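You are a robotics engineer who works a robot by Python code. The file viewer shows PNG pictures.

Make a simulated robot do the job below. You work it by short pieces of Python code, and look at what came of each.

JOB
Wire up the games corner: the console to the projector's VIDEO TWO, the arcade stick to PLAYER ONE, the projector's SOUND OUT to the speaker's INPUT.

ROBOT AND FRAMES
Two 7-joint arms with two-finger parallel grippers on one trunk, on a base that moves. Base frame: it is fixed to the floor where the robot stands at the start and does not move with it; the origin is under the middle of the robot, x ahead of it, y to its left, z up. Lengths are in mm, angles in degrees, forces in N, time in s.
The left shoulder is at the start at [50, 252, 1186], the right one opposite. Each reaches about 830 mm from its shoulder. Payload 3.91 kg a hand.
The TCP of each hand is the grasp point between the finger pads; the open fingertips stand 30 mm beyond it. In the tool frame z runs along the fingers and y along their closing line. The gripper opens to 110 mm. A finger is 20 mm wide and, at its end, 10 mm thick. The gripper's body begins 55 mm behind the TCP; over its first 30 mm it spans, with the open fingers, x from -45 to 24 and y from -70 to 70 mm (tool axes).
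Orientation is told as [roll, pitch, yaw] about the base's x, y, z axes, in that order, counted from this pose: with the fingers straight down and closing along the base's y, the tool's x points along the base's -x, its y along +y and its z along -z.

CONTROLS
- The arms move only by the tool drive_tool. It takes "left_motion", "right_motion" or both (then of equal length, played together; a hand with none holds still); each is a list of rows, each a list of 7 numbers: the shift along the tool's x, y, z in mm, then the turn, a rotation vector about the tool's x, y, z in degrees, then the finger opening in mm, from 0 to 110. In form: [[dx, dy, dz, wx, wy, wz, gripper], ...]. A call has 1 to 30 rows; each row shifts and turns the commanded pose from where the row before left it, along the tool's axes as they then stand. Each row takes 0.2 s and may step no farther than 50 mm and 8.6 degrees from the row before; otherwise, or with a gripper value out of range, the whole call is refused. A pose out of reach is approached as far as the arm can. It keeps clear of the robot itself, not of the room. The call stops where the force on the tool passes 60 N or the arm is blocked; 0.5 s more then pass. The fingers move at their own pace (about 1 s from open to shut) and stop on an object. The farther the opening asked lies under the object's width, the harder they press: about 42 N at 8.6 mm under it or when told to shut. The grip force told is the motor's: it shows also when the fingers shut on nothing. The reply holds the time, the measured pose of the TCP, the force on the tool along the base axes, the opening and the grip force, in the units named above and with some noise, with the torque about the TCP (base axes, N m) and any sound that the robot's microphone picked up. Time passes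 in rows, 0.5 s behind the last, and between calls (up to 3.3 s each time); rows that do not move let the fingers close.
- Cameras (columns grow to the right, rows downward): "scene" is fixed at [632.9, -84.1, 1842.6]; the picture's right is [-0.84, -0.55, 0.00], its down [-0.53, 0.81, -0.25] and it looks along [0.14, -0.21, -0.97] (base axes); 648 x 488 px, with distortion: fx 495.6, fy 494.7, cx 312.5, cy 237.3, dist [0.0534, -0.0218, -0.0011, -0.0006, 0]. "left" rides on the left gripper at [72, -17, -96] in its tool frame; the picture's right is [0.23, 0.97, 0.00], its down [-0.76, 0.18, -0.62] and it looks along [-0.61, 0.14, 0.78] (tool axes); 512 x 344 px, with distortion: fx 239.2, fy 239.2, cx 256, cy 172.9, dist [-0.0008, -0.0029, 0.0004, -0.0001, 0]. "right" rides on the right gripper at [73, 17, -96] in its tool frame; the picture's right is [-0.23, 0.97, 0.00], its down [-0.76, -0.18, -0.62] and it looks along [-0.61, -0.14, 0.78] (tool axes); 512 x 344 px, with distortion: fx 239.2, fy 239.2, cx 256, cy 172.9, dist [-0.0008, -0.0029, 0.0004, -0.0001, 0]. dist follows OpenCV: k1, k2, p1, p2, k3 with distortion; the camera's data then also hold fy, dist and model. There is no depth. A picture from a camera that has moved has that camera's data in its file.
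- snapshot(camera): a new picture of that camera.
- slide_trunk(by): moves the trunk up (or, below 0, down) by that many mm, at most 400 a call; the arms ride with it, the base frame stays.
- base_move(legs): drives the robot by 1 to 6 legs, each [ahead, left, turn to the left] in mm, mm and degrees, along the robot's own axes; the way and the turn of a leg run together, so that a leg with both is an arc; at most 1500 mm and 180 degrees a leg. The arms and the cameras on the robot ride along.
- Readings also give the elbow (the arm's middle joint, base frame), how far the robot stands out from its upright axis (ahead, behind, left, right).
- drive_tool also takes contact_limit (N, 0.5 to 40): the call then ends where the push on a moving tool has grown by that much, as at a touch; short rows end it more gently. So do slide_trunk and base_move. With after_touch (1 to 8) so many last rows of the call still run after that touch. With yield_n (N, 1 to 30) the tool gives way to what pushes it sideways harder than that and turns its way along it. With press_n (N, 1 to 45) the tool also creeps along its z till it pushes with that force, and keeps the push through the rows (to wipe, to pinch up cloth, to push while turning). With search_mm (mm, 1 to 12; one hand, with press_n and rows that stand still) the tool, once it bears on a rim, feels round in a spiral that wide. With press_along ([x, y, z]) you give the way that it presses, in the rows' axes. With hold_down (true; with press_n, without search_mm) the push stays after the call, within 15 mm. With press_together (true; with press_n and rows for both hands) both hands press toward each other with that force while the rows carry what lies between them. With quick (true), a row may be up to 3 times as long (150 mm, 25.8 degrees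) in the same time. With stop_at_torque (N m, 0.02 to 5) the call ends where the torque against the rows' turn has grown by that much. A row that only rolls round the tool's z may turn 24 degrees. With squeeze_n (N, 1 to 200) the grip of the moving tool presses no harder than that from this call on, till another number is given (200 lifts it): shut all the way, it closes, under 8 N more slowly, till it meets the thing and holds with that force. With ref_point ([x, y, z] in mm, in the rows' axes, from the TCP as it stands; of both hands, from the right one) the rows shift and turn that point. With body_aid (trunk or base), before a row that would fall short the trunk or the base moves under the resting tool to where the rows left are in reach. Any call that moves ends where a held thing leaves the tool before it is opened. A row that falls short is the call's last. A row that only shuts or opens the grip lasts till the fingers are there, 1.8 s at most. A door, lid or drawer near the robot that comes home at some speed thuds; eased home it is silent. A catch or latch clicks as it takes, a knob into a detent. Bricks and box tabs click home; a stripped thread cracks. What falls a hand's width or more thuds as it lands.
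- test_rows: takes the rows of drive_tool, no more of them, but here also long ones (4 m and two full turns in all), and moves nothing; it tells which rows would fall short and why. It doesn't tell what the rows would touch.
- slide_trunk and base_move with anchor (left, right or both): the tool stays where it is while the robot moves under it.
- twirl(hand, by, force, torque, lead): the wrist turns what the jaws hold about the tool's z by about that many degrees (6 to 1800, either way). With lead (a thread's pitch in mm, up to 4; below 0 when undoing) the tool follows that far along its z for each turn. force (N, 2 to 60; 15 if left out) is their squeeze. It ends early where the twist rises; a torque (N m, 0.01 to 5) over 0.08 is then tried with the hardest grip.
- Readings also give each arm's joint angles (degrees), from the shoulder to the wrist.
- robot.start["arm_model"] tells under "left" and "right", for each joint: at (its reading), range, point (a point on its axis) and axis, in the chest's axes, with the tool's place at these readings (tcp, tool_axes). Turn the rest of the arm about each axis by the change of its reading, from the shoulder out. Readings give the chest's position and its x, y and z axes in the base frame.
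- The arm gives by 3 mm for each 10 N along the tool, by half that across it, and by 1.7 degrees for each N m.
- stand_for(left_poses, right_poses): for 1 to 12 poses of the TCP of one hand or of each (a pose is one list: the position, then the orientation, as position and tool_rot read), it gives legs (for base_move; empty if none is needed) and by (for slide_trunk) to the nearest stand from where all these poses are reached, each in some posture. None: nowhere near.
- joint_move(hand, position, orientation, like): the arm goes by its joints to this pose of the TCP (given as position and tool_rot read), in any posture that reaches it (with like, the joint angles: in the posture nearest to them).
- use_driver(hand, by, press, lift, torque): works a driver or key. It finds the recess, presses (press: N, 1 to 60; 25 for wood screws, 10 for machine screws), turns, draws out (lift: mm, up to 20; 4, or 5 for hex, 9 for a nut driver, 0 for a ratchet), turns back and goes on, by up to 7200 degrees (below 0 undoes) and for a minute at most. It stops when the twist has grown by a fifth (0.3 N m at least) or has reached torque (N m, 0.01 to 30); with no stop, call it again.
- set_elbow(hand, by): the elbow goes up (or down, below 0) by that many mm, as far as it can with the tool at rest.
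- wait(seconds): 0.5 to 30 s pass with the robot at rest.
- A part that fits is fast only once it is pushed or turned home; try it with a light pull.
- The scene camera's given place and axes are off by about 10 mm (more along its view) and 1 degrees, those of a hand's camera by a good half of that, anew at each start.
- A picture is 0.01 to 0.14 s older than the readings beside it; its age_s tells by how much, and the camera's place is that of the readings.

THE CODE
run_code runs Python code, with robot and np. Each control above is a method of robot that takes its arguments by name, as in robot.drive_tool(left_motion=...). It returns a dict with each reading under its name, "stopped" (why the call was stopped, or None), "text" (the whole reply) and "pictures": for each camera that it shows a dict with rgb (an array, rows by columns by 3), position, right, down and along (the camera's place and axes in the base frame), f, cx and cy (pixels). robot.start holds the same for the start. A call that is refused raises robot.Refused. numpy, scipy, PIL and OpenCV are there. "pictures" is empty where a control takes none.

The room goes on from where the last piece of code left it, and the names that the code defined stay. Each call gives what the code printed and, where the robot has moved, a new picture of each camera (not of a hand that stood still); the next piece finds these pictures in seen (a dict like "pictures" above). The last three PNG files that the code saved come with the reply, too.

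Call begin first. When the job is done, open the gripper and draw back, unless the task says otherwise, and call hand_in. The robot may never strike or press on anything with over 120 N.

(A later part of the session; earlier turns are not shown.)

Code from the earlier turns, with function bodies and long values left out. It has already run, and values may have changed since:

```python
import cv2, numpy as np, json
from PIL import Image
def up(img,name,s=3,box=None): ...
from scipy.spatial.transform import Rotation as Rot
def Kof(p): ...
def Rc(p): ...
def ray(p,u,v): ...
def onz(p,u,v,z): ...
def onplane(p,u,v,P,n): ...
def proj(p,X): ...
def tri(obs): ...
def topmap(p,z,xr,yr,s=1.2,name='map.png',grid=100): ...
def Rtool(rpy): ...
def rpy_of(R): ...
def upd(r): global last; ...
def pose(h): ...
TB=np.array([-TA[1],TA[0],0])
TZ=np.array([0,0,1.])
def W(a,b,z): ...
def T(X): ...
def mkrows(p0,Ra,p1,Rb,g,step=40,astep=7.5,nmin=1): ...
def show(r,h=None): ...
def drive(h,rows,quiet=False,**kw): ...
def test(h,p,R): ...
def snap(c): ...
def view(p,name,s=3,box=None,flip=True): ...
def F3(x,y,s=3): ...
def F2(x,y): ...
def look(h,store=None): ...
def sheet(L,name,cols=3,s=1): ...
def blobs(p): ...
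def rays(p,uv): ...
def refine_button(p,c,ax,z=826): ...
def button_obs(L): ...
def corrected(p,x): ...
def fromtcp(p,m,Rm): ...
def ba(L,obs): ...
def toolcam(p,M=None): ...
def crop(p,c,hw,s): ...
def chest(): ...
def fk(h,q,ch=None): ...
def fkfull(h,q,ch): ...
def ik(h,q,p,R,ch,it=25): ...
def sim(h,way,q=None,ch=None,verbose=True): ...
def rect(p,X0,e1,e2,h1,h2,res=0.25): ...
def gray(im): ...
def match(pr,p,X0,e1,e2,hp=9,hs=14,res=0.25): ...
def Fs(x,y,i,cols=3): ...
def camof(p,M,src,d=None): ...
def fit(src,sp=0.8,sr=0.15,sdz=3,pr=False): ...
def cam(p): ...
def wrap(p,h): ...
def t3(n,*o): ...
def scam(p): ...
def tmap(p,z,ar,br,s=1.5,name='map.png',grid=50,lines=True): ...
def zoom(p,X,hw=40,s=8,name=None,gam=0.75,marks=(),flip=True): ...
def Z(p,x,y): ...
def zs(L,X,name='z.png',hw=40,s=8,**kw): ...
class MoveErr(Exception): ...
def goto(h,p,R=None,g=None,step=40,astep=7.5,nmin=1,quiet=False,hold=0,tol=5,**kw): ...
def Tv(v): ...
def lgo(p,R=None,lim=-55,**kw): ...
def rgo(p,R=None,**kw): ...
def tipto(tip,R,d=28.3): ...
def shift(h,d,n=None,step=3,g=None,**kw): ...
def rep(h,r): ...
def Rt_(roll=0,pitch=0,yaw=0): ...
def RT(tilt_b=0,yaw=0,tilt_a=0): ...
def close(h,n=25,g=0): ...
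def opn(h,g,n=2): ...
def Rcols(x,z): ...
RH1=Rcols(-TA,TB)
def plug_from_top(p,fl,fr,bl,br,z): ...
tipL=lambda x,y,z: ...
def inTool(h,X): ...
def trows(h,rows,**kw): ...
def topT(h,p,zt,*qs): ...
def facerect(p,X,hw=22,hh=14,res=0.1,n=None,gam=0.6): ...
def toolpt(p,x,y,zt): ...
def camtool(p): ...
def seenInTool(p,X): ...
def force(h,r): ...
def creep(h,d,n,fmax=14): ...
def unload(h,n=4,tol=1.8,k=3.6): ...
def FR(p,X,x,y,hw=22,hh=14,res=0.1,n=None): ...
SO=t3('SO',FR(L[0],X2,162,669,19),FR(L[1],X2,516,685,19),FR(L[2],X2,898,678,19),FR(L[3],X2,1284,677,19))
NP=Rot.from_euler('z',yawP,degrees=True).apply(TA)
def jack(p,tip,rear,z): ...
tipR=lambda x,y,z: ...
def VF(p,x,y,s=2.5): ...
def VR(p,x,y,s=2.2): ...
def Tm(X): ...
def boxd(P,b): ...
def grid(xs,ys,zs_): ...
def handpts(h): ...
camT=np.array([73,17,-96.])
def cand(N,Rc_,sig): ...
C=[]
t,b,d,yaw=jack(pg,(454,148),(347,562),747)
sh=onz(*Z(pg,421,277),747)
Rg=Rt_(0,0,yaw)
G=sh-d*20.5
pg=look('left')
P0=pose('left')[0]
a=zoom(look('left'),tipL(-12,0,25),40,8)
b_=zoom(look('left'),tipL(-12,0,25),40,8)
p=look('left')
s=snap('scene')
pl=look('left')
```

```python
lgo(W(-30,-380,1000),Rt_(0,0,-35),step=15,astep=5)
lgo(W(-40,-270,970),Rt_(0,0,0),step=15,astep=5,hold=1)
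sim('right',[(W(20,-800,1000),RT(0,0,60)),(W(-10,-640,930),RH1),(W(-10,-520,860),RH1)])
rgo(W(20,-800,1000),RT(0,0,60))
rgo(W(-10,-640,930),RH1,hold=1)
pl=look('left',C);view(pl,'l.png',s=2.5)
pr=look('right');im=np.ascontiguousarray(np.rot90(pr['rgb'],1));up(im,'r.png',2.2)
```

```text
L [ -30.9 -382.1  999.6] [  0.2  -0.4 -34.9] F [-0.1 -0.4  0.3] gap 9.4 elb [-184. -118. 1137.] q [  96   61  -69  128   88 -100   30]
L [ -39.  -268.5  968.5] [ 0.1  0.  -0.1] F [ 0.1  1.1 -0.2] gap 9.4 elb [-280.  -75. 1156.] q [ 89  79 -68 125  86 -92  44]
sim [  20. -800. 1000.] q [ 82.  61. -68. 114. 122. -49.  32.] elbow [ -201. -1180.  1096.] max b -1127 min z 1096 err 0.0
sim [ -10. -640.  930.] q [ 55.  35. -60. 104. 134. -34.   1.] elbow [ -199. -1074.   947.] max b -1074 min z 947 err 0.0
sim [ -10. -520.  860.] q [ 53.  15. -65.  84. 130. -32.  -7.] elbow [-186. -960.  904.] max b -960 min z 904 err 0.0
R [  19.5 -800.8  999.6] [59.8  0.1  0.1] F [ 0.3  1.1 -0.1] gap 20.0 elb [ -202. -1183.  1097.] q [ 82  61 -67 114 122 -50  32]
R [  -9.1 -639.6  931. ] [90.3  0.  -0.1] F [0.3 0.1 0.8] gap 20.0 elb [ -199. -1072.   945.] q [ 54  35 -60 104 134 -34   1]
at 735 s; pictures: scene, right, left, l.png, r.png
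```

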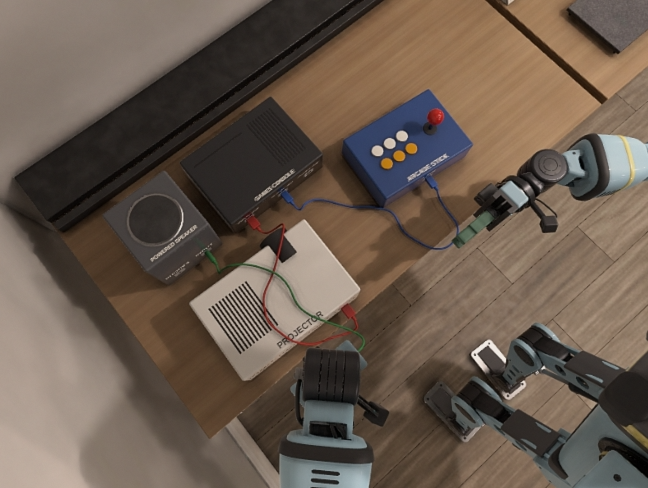

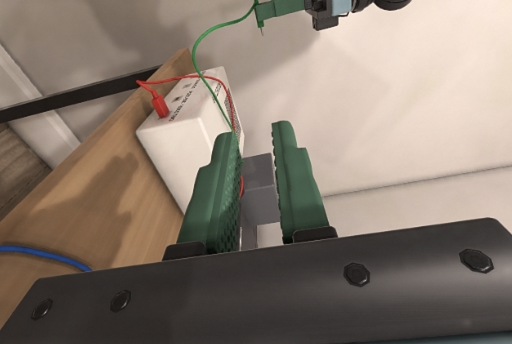

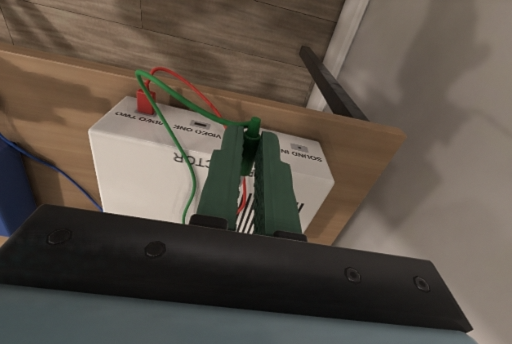

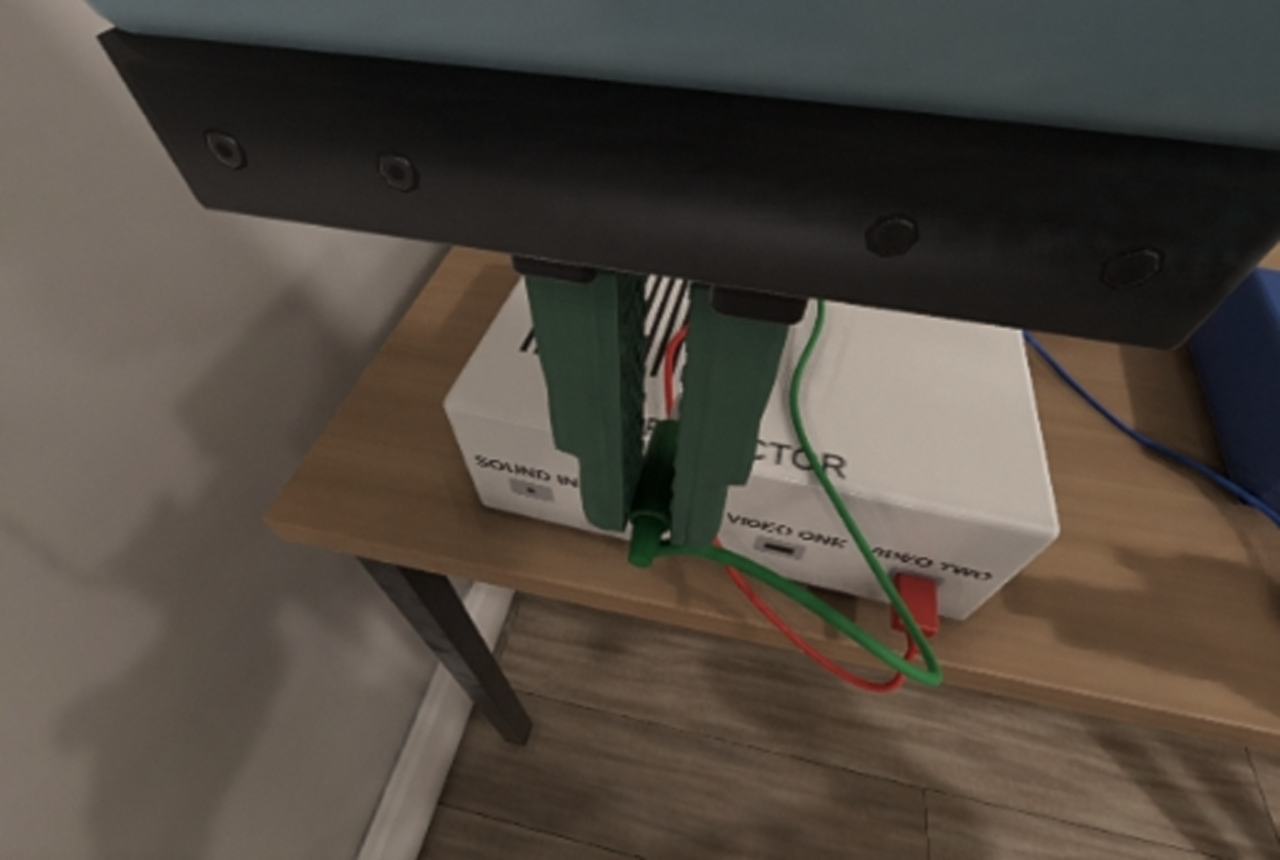

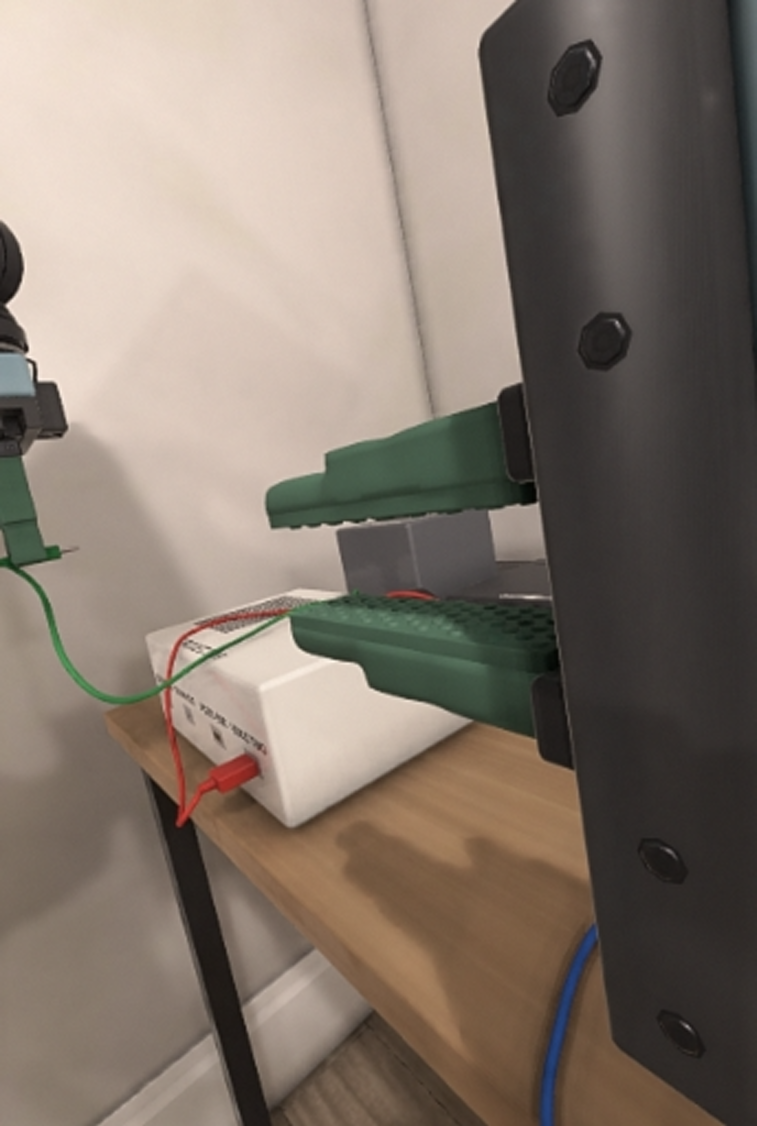

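```python
lgo(W(-35,-290,890),Rt_(0,0,-1.6),step=12,hold=2,contact_limit=4)
pl=look('left',C)
lgo(W(-25,-215,850),Rt_(0,0,-1.6),step=12,hold=2,contact_limit=4,lim=-50)
pl=look('left',C);view(pl,'l.png',s=2.5)
rgo(W(-40,-520,870),RH1,step=20,hold=2)
D=[];pr=look('right',D);im=np.ascontiguousarray(np.rot90(pr['rgb'],1));up(im,'r.png',2.2)
print(T(SO),Tv(NP))
Image.fromarray(np.hstack([facerect(p,SO,n=NP) for p in [C[0],C[2],C[3]]])).save('f.png')
```

```text
L [ -36.2 -291.3  891.2] [ 0.1  0.2 -1.8] F [-0.1 -0.1  0.6] gap 9.4 elb [-262.  -85. 1128.] q [ 83  74 -76 122  76 -83  46]
L [ -24.9 -212.9  848.8] [-0.1 -0.2 -1.3] F [-1.3  0.1 -0.4] gap 9.4 elb [-286.  -78. 1134.] q [ 78  79 -76 111  76 -73  32]
R [ -41.3 -519.5  869. ] [90.2  0.1  0. ] F [-0.2  0.4 -0.6] gap 20.0 elb [-198. -974.  903.] q [ 51  17 -67  92 127 -27  -4]
[  47.07 -248.86  779.15] [ 1.   -0.03  0.  ]
at 745 s; pictures: scene, right, left, l.png, r.png, f.png
```

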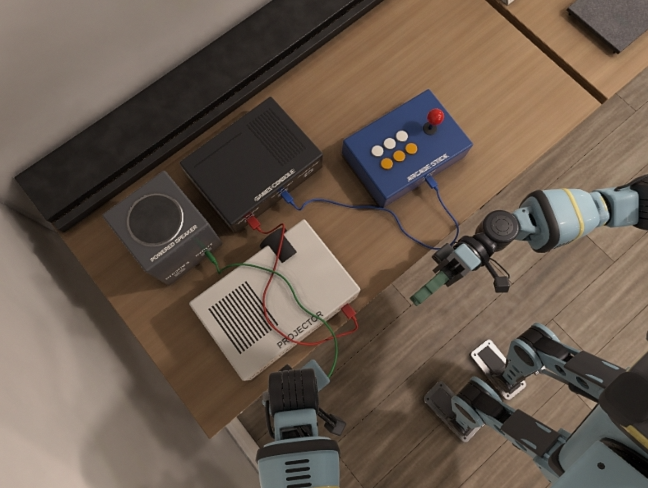

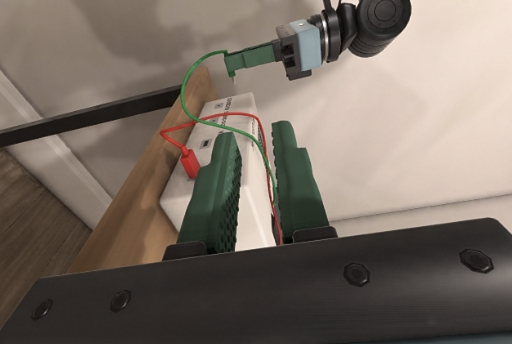

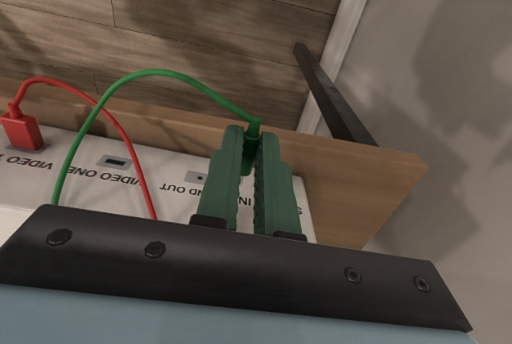

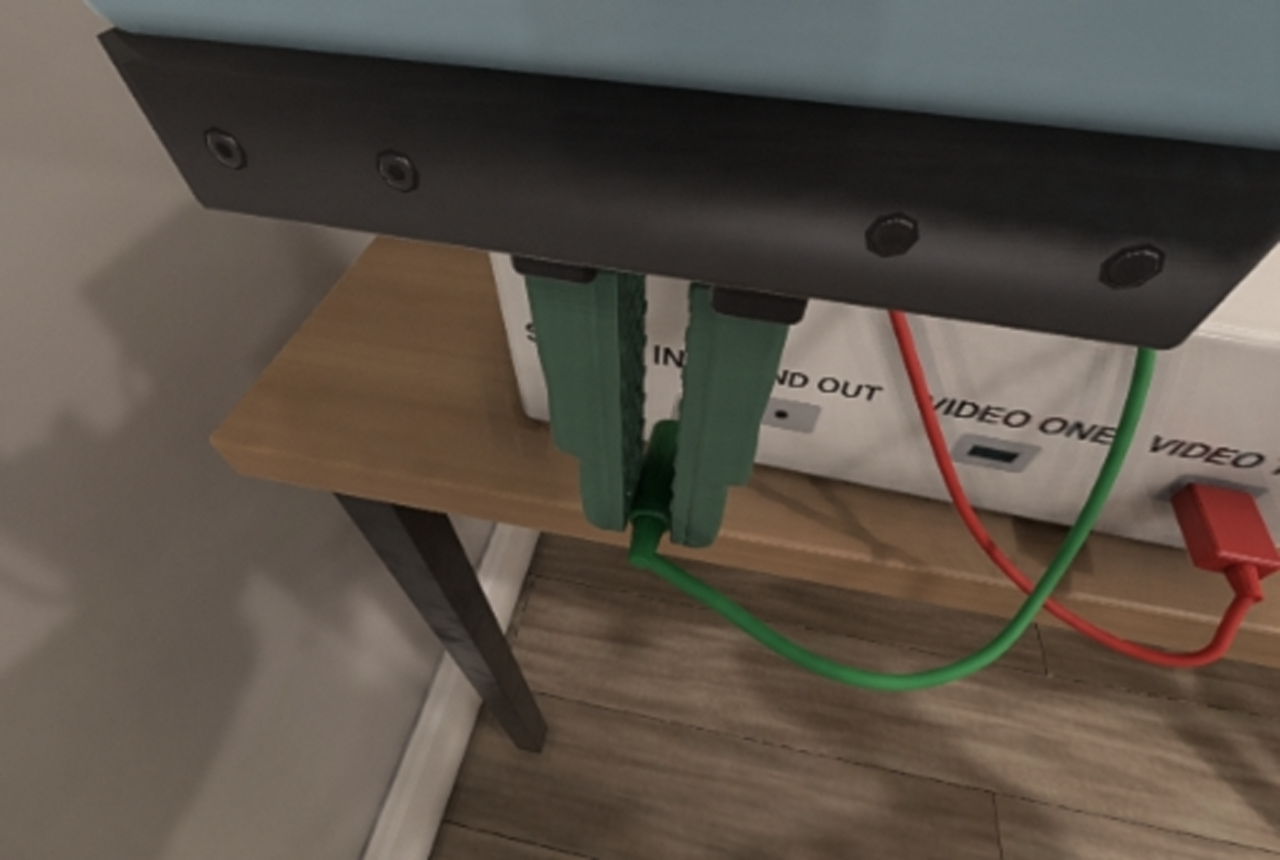

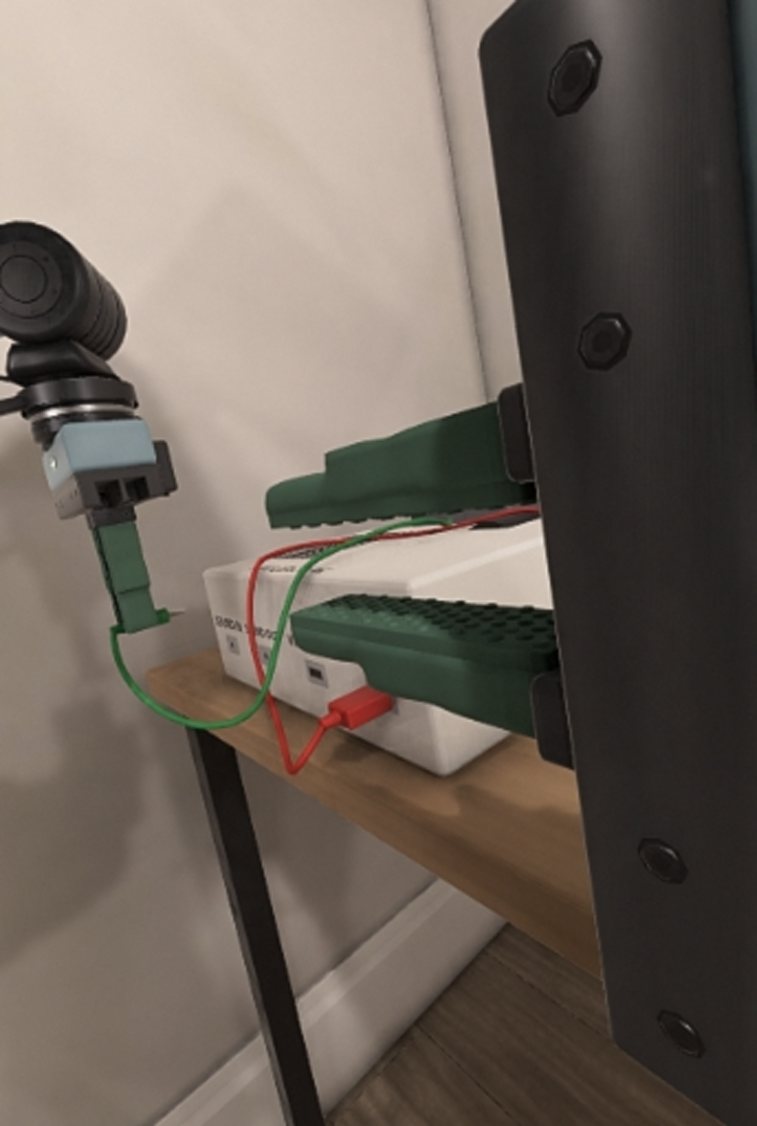

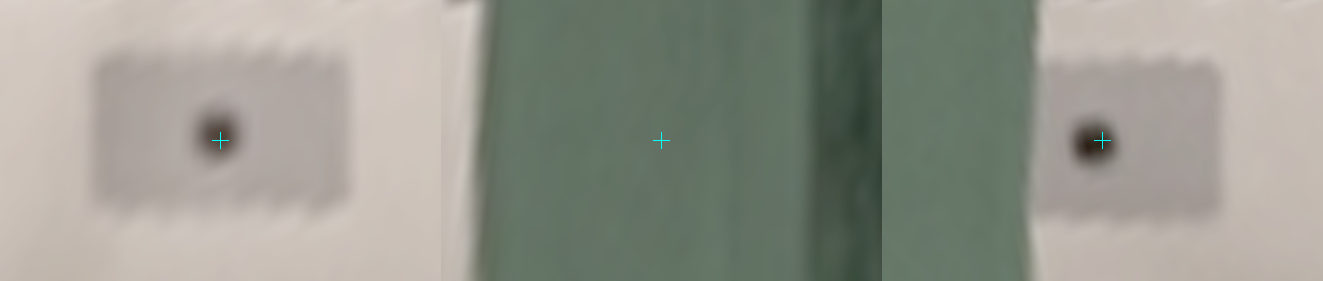

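```python
SO2=t3('SO',FR(C[0],SO,217,135,n=NP),FR(C[3],SO,1093,142,n=NP))
TIP2=np.array([-33.8,0.1,25.0]);RS=Rt_(0,0,-1.6)
SOt=W(46.5,-248.3,778.8)
tg=SOt-NP*22-RS@TIP2
lgo(tg+TB*8+TZ*8,RS,step=8,hold=1,contact_limit=4,lim=-50)
lgo(SOt-NP*7-RS@TIP2,RS,step=4,hold=2,contact_limit=3,lim=-50)
rgo(W(-75,-430,860),RH1,step=15,hold=2,contact_limit=4)
pl=look('left',C);pr=look('right',D)
print(T(tipL(*TIP2)).round(1))
zs([pl,pr],SOt,hw=32,s=10,gam=0.7,marks=[SOt,tipL(*TIP2)])
im=np.ascontiguousarray(np.rot90(pr['rgb'],1));up(im,'r.png',2.2)
```

```text
SO [  48.3 -248.1  777.7] [0.1, 0.1]
L [  -9.9 -239.1  813.5] [-0.2  0.  -1.7] F [-0.3  0.   0.5] gap 9.4 elb [-258.  -89. 1107.] q [ 75  72 -78 107  72 -71  35]
L [   7.  -248.8  802.1] [ 0.1  0.2 -1.7] F [ 0.2 -0.3 -0.3] gap 9.4 elb [-245. -100. 1096.] q [ 75  68 -77 103  72 -72  35]
R [ -75.7 -429.4  859.3] [89.9 -0.3  0. ] F [-0.9  0.3  0.3] gap 20.0 elb [-193. -901.  895.] q [ 52   5 -73  84 124 -20  -5]
[  40.6 -249.7  777.1]
at 753 s; pictures: scene, right, left, z.png, r.png
```

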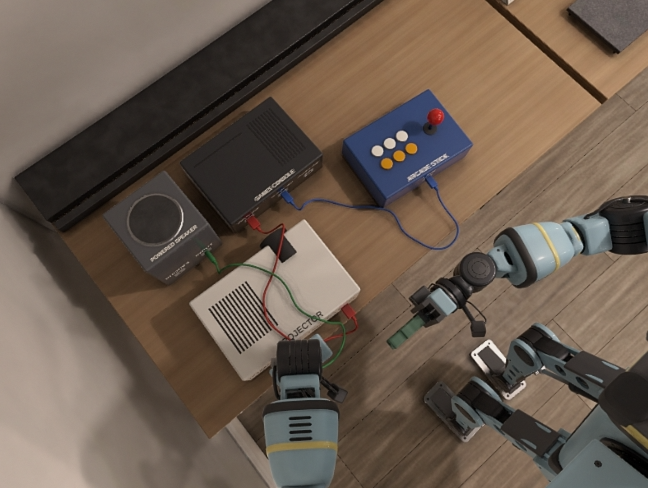

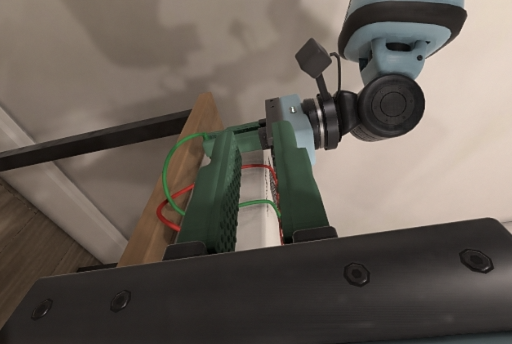

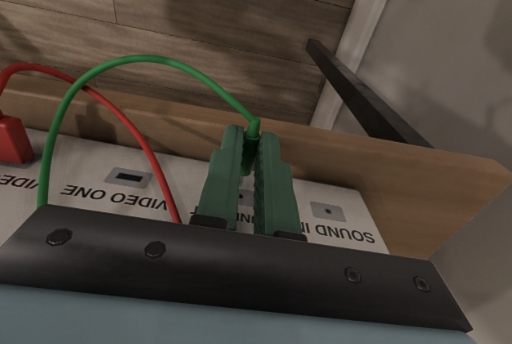

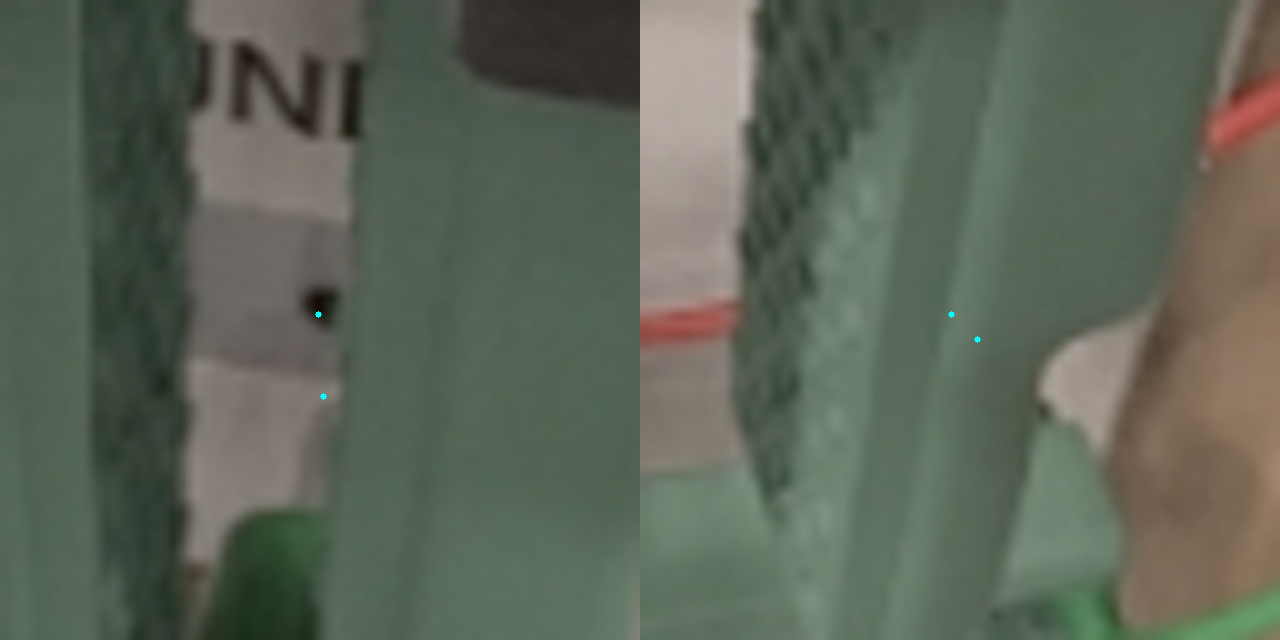

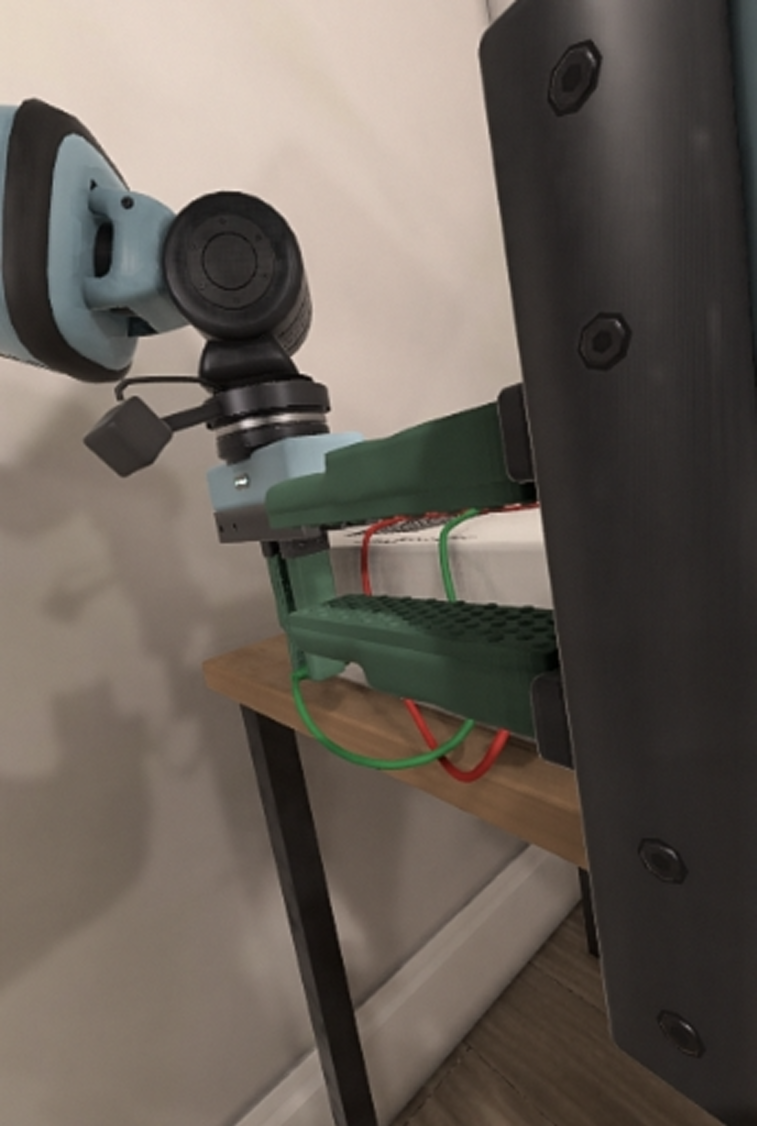

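```python
Rn=Rot.from_rotvec(TZ*np.radians(-22)).as_matrix()@RH1
Cn=W(-135,-490,850)
print(T(Cn-Rn@camT));sim('right',[(Cn-Rn@camT,Rn)])
rgo(Cn-Rn@camT,Rn,step=10,astep=4,hold=2,contact_limit=4)
pl=look('left',C);pr=look('right',D)
zs([pl,pr],SOt,hw=32,s=10,gam=0.9)
```

```text
[ -31.35 -428.34  833.  ]
sim [ -31. -428.  833.] q [ 40.  -0. -65.  81. 119.  -5. -13.] elbow [-249. -874.  868.] max b -874 min z 868 err 0.0
R [ -29.9 -430.   832.9] [ 89.6  -0.1 -22. ] F [-0.4  0.6  0.6] gap 20.0 elb [-244. -877.  868.] q [ 41   0 -65  81 118  -4 -10]
at 756 s; pictures: scene, right, z.png
```

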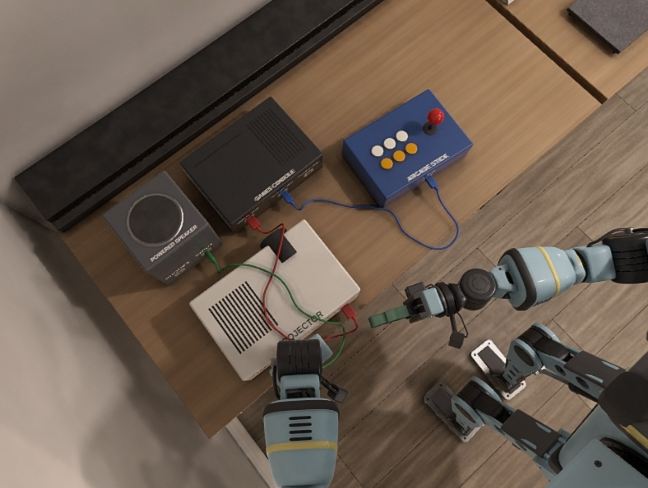

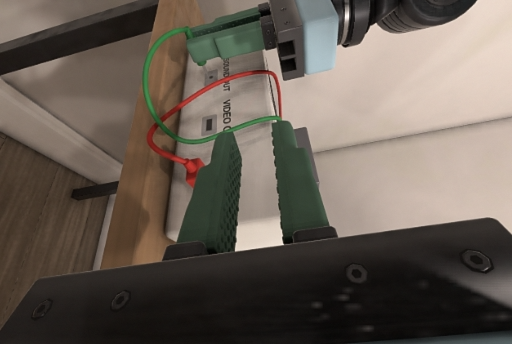

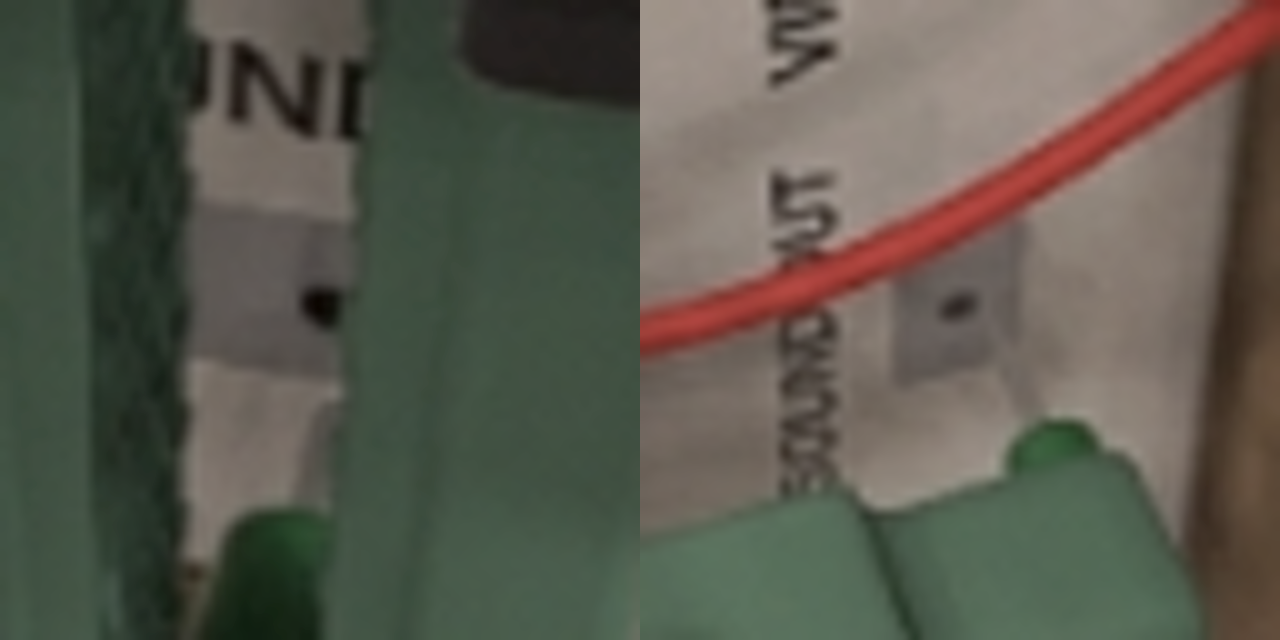

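```python
H=t3('hole',Z(pl,326,307),Z(pr,958,305))
tp=t3('tip',Z(pl,340,403),Z(pr,1003,352))
sh=t3('sh',Z(pl,290,560),Z(pr,1055,458))
print(inTool('left',tp).round(1),inTool('left',sh).round(1),'hole',inTool('left',H).round(1))
print('pred',[np.round((proj(cam(pr),tipL(*x))-pr['z'][0]+.5)*10-.5) for x in (TIP2,(-20,0.2,25.2))])
zs([pr],SOt-NP*6,hw=16,s=24,gam=1.0,name='z2.png')
```

```text
hole [  47.5 -248.7  778.4] [0.2, 0.2]
tip [  39.4 -250.8  776.8] [0.8, 0.8]
sh [  26.  -249.7  776.1] [0.6, 0.6]
[-32.6  -0.9  25.3] [-19.3  -0.3  26. ] hole [-40.7   1.4  23.7]
pred [array([289., 295.]), array([239., 187.])]
at 756 s; pictures: z2.png
```

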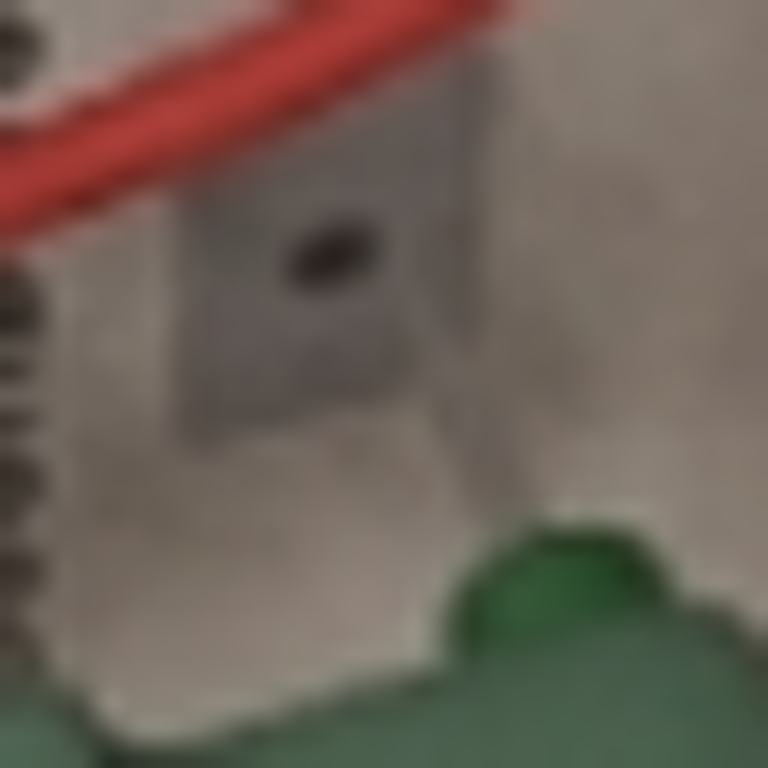

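```python
shift('left',(3,1.2,2.2),n=3,hold=3)
pl=look('left',C);pr=look('right',D)
print(T(tipL(*TIP2)).round(1))
zs([pl,pr],H-NP*5,hw=16,s=20,gam=0.9)
```

```text
L [  10.2 -246.7  804.9] [ 0.1  0.2 -1.8] F [-0.3 -0.3 -0.1] M [-0.   -0.03 -0.03] gap 9.6 41.9
[  43.9 -247.6  779.8]
at 757 s; pictures: scene, left, z.png
```

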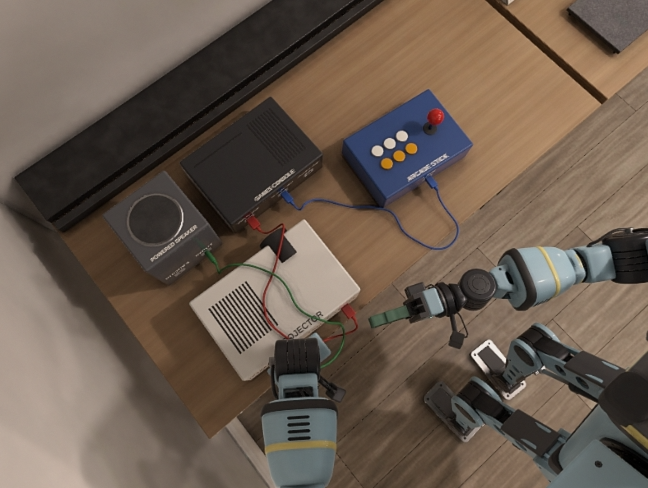

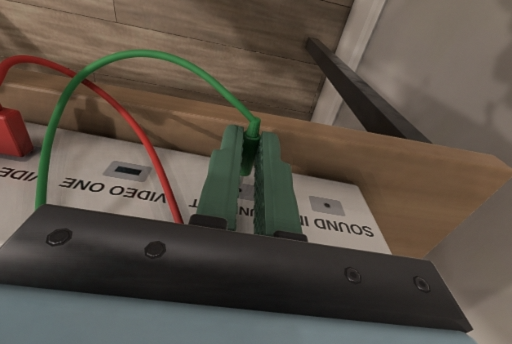

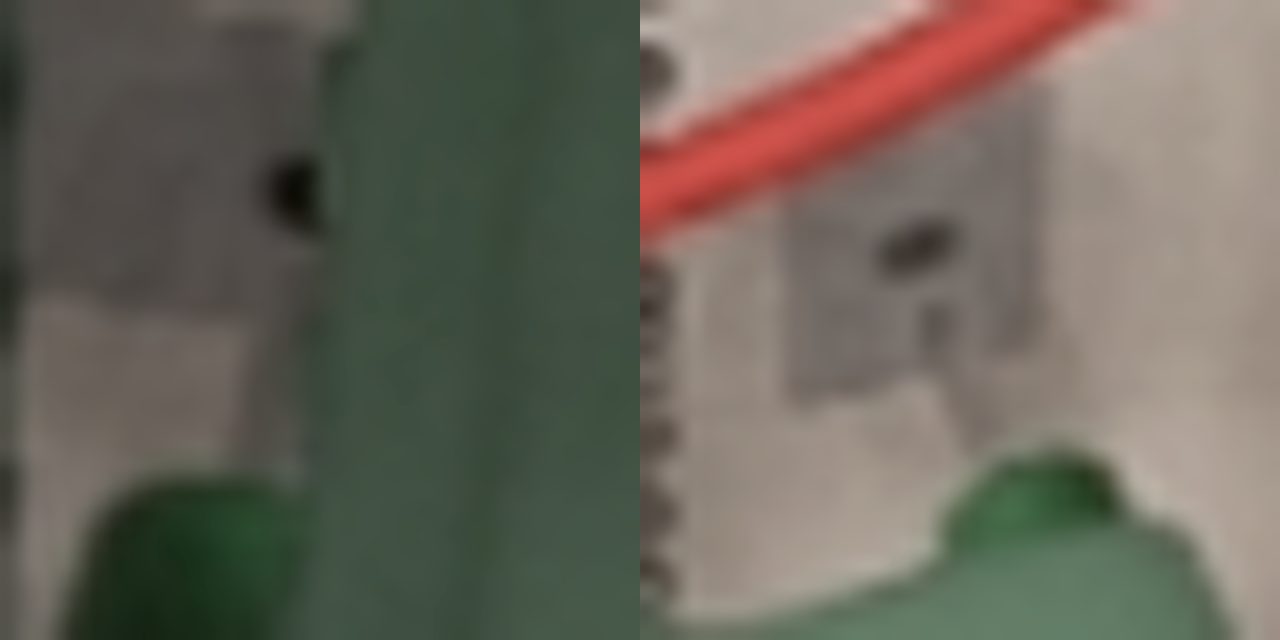

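```python
dP=Tv(NP)
shift('left',dP*7+np.array([0,0.3,0]),n=7,hold=2,contact_limit=3.5)
shift('left',(0,0,0),n=1,hold=2)
pl=look('left',C);pr=look('right',D)
print(T(tipL(*TIP2)).round(1))
zs([pl,pr],H-NP*5,hw=16,s=20,gam=0.9)
```

```text
L [  15.3 -247.3  803.8] [ 0.1  0.3 -1.7] F [-0.1  0.1 -0.1] M [-0.02  0.02 -0.02] gap 9.6 41.6
L [  15.3 -247.3  803.8] [ 0.1  0.3 -1.7] F [-0.1  0.8 -0. ] M [0.04 0.   0.01] gap 9.6 41.9
[  49.  -248.2  778.6]
at 760 s; pictures: scene, left, z.png
```

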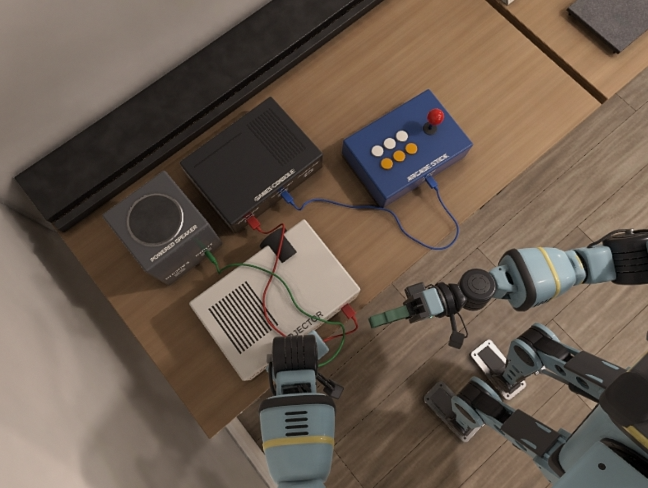

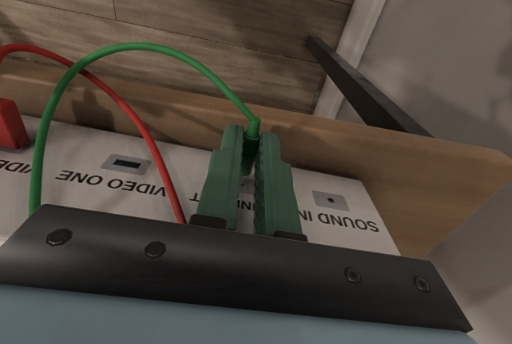

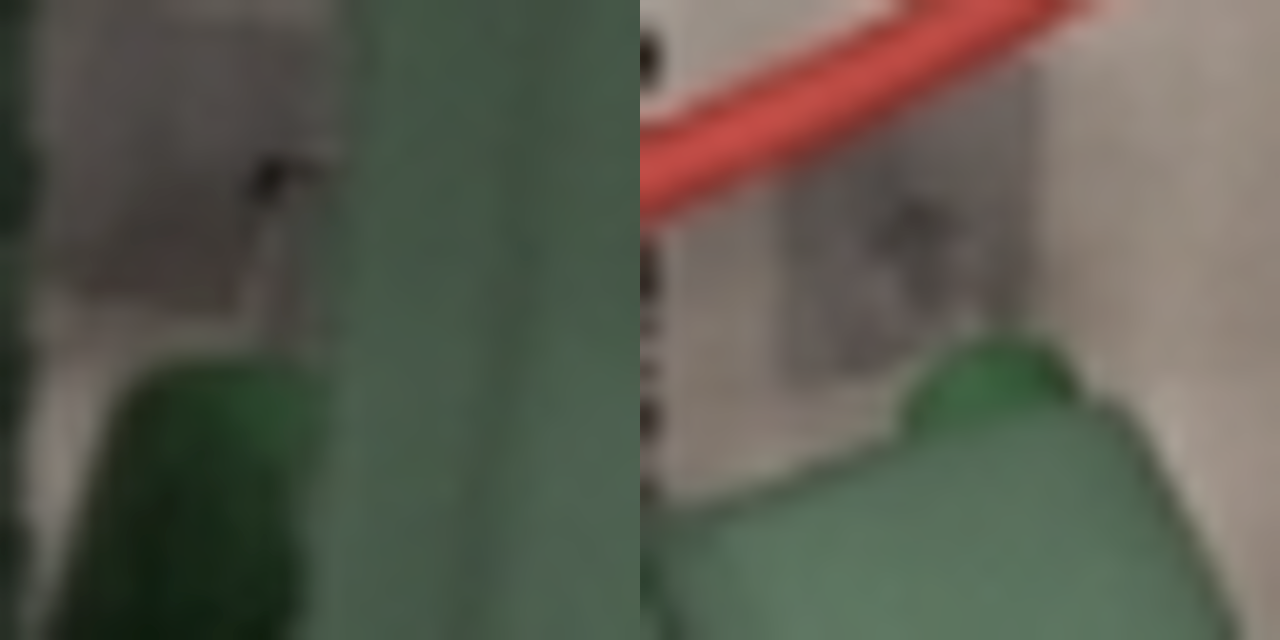

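```python
for i in range(18):
    r=shift('left',dP*1.2+np.array([0,0.1 if i<3 else 0,0]),n=1,hold=2)
    if 'snap' in r['text'] or np.linalg.norm(force('left',r))>13: break
pl=look('left',C);pr=look('right',D)
print(T(tipL(*TIP2)).round(1))
zs([pl,pr],H-NP*5,hw=16,s=20,gam=0.9)
```

```text
L [  17.1 -247.3  805.2] [ 0.1  0.3 -1.7] F [-1.3  0.1 -0.3] M [0.06 0.05 0.03] gap 9.6 42.1
L [  19.1 -247.1  804.4] [ 0.1  0.5 -1.8] F [-2.6  0.3  0.2] M [0.04 0.08 0.  ] gap 9.6 41.6
L [  19.4 -247.   804.4] [ 0.1  0.5 -1.8] F [-3.4  0.5 -0.1] M [0.01 0.07 0.01] gap 9.6 41.9
L [  19.6 -246.2  804.6] [ 0.   0.5 -1.8] F [-3.3 -0.1 -0. ] M [-0.03  0.1  -0.01] gap 9.6 42.5
L [  21.6 -246.   805.9] [ 0.   0.6 -1.7] F [-3.  -0.5 -1.7] M [-0.02  0.12 -0.01] gap 9.6 42.0
L [  21.8 -246.2  805.8] [ 0.2  0.4 -1.7] F [-4.   1.  -1.7] M [ 0.02  0.2  -0.05] gap 9.6 42.3
L [  22.2 -246.2  805.8] [ 0.2  0.4 -1.8] F [-5.4 -0.2 -1.9] M [-0.02  0.2  -0.03] gap 9.6 41.8
L [  23.4 -247.2  803.8] [ 0.2  0.4 -1.6] F [-6.9  0.6 -0.2] M [0.03 0.18 0.01] gap 9.6 41.5
L [  23.9 -247.2  803.8] [ 0.1  0.6 -1.6] F [-8.2  0.1 -0.2] M [0.01 0.24 0.01] gap 9.6 42.1
L [  23.8 -247.3  805.6] [ 0.2  0.7 -1.6] F [-10.1   0.1   0.9] M [ 0.04  0.25 -0.01] gap 9.6 42.4
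L [  26.3 -247.3  804. ] [ 0.2  0.5 -1.6] F [-9.6  0.9  2. ] M [0.02 0.15 0.01] gap 9.6 42.2
L [  26.6 -247.7  805.1] [ 0.2  0.7 -1.6] F [-8.8  1.1  0.5] M [0.01 0.24 0.03] gap 9.6 41.9 heard: snap
[  60.1 -248.5  779.7]
at 769 s; pictures: scene, left, z.png
```

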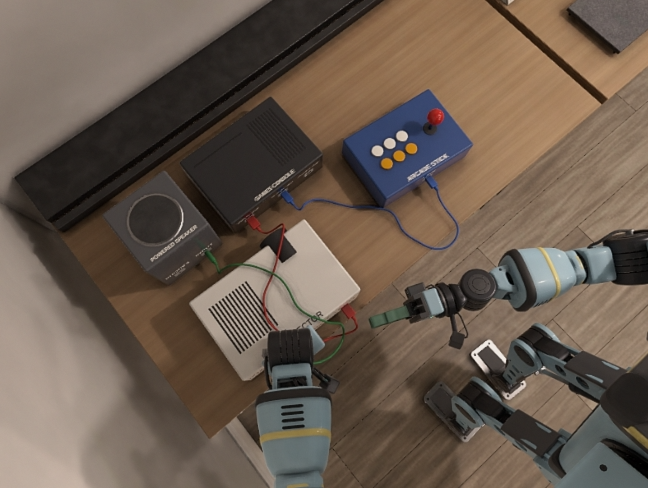

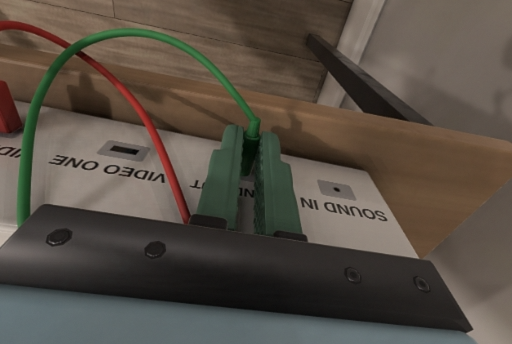

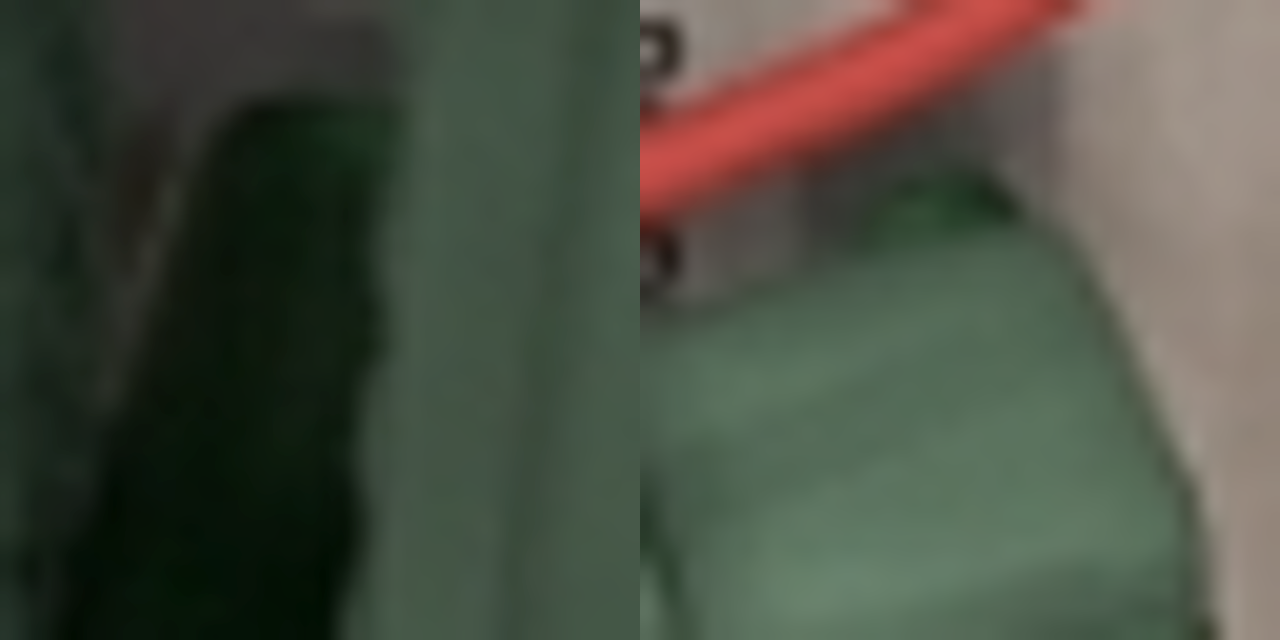

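```python
creep('left',dP*0.9,5,12.3)
unload('left')
opn('left',20,3)
shift('left',(-4,2,45),step=7,contact_limit=4)
shift('left',(-15,0,45),step=10,contact_limit=4,hold=2)
pl=look('left',C);pr=look('right',D)
zs([pl,pr],H-NP*14,hw=32,s=10,gam=0.8)
view(pl,'l.png',s=2.5)
```

```text
L [  27.2 -247.8  805.1] [ 0.2  0.7 -1.6] F [-9.   0.3  0. ] M [ 0.    0.23 -0.01] gap 9.6 42.1
L [  28.4 -246.2  805.8] [ 0.2  0.5 -1.6] F [-9.7  1.   1.8] M [ 0.03  0.21 -0.01] gap 9.6 42.2
L [  28.4 -246.2  805.8] [ 0.2  0.6 -1.6] F [-11.1   1.1   2.6] M [ 0.07  0.19 -0.01] gap 9.6 42.0
L [  28.5 -246.2  805.9] [ 0.2  0.9 -1.8] F [-13.7   0.4   2.8] M [-0.02  0.22 -0.03] gap 9.6 42.0
L [  28.6 -246.2  805.9] [ 0.2  0.9 -1.8] F [-13.9   0.    3.2] M [ 0.02  0.26 -0.03] gap 9.6 42.3
L [  28.3 -246.2  805.7] [ 0.2  0.5 -1.9] F [-6.8  0.3 -1.3] M [-0.03  0.19  0.03] gap 9.6 42.4
L [  28.2 -246.2  805.6] [ 0.2  0.3 -1.7] F [-3.4  0.9 -2. ] M [ 0.02  0.15 -0.01] gap 9.6 41.9
L [  28.1 -246.2  805.5] [ 0.3  0.1 -1.7] F [-0.1  0.2 -2.9] M [-0.01  0.05  0.01] gap 9.6 42.2
L [  28.1 -246.2  805.5] [ 0.3  0.  -1.7] F [-0.7 -0.  -0.1] M [ 0.02  0.05 -0.02] gap 9.6 42.2
L [  28.1 -246.2  805.5] [ 0.3  0.  -1.7] F [ 0.2 -0.   0.1] M [-0.01 -0.    0.  ] gap 20.6 0.0
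L [  24.  -245.5  848.3] [ 0.2 -0.1 -1.7] F [-0.  -0.3  0.6] M [ 0.02 -0.02  0.  ] gap 20.6 0.2
L [   9.3 -246.1  895.2] [ 0.2  0.  -1.7] F [-0.2  0.4  0.2] M [ 0.    0.   -0.03] gap 20.6 0.0
at 782 s; pictures: scene, left, z.png, l.png
```

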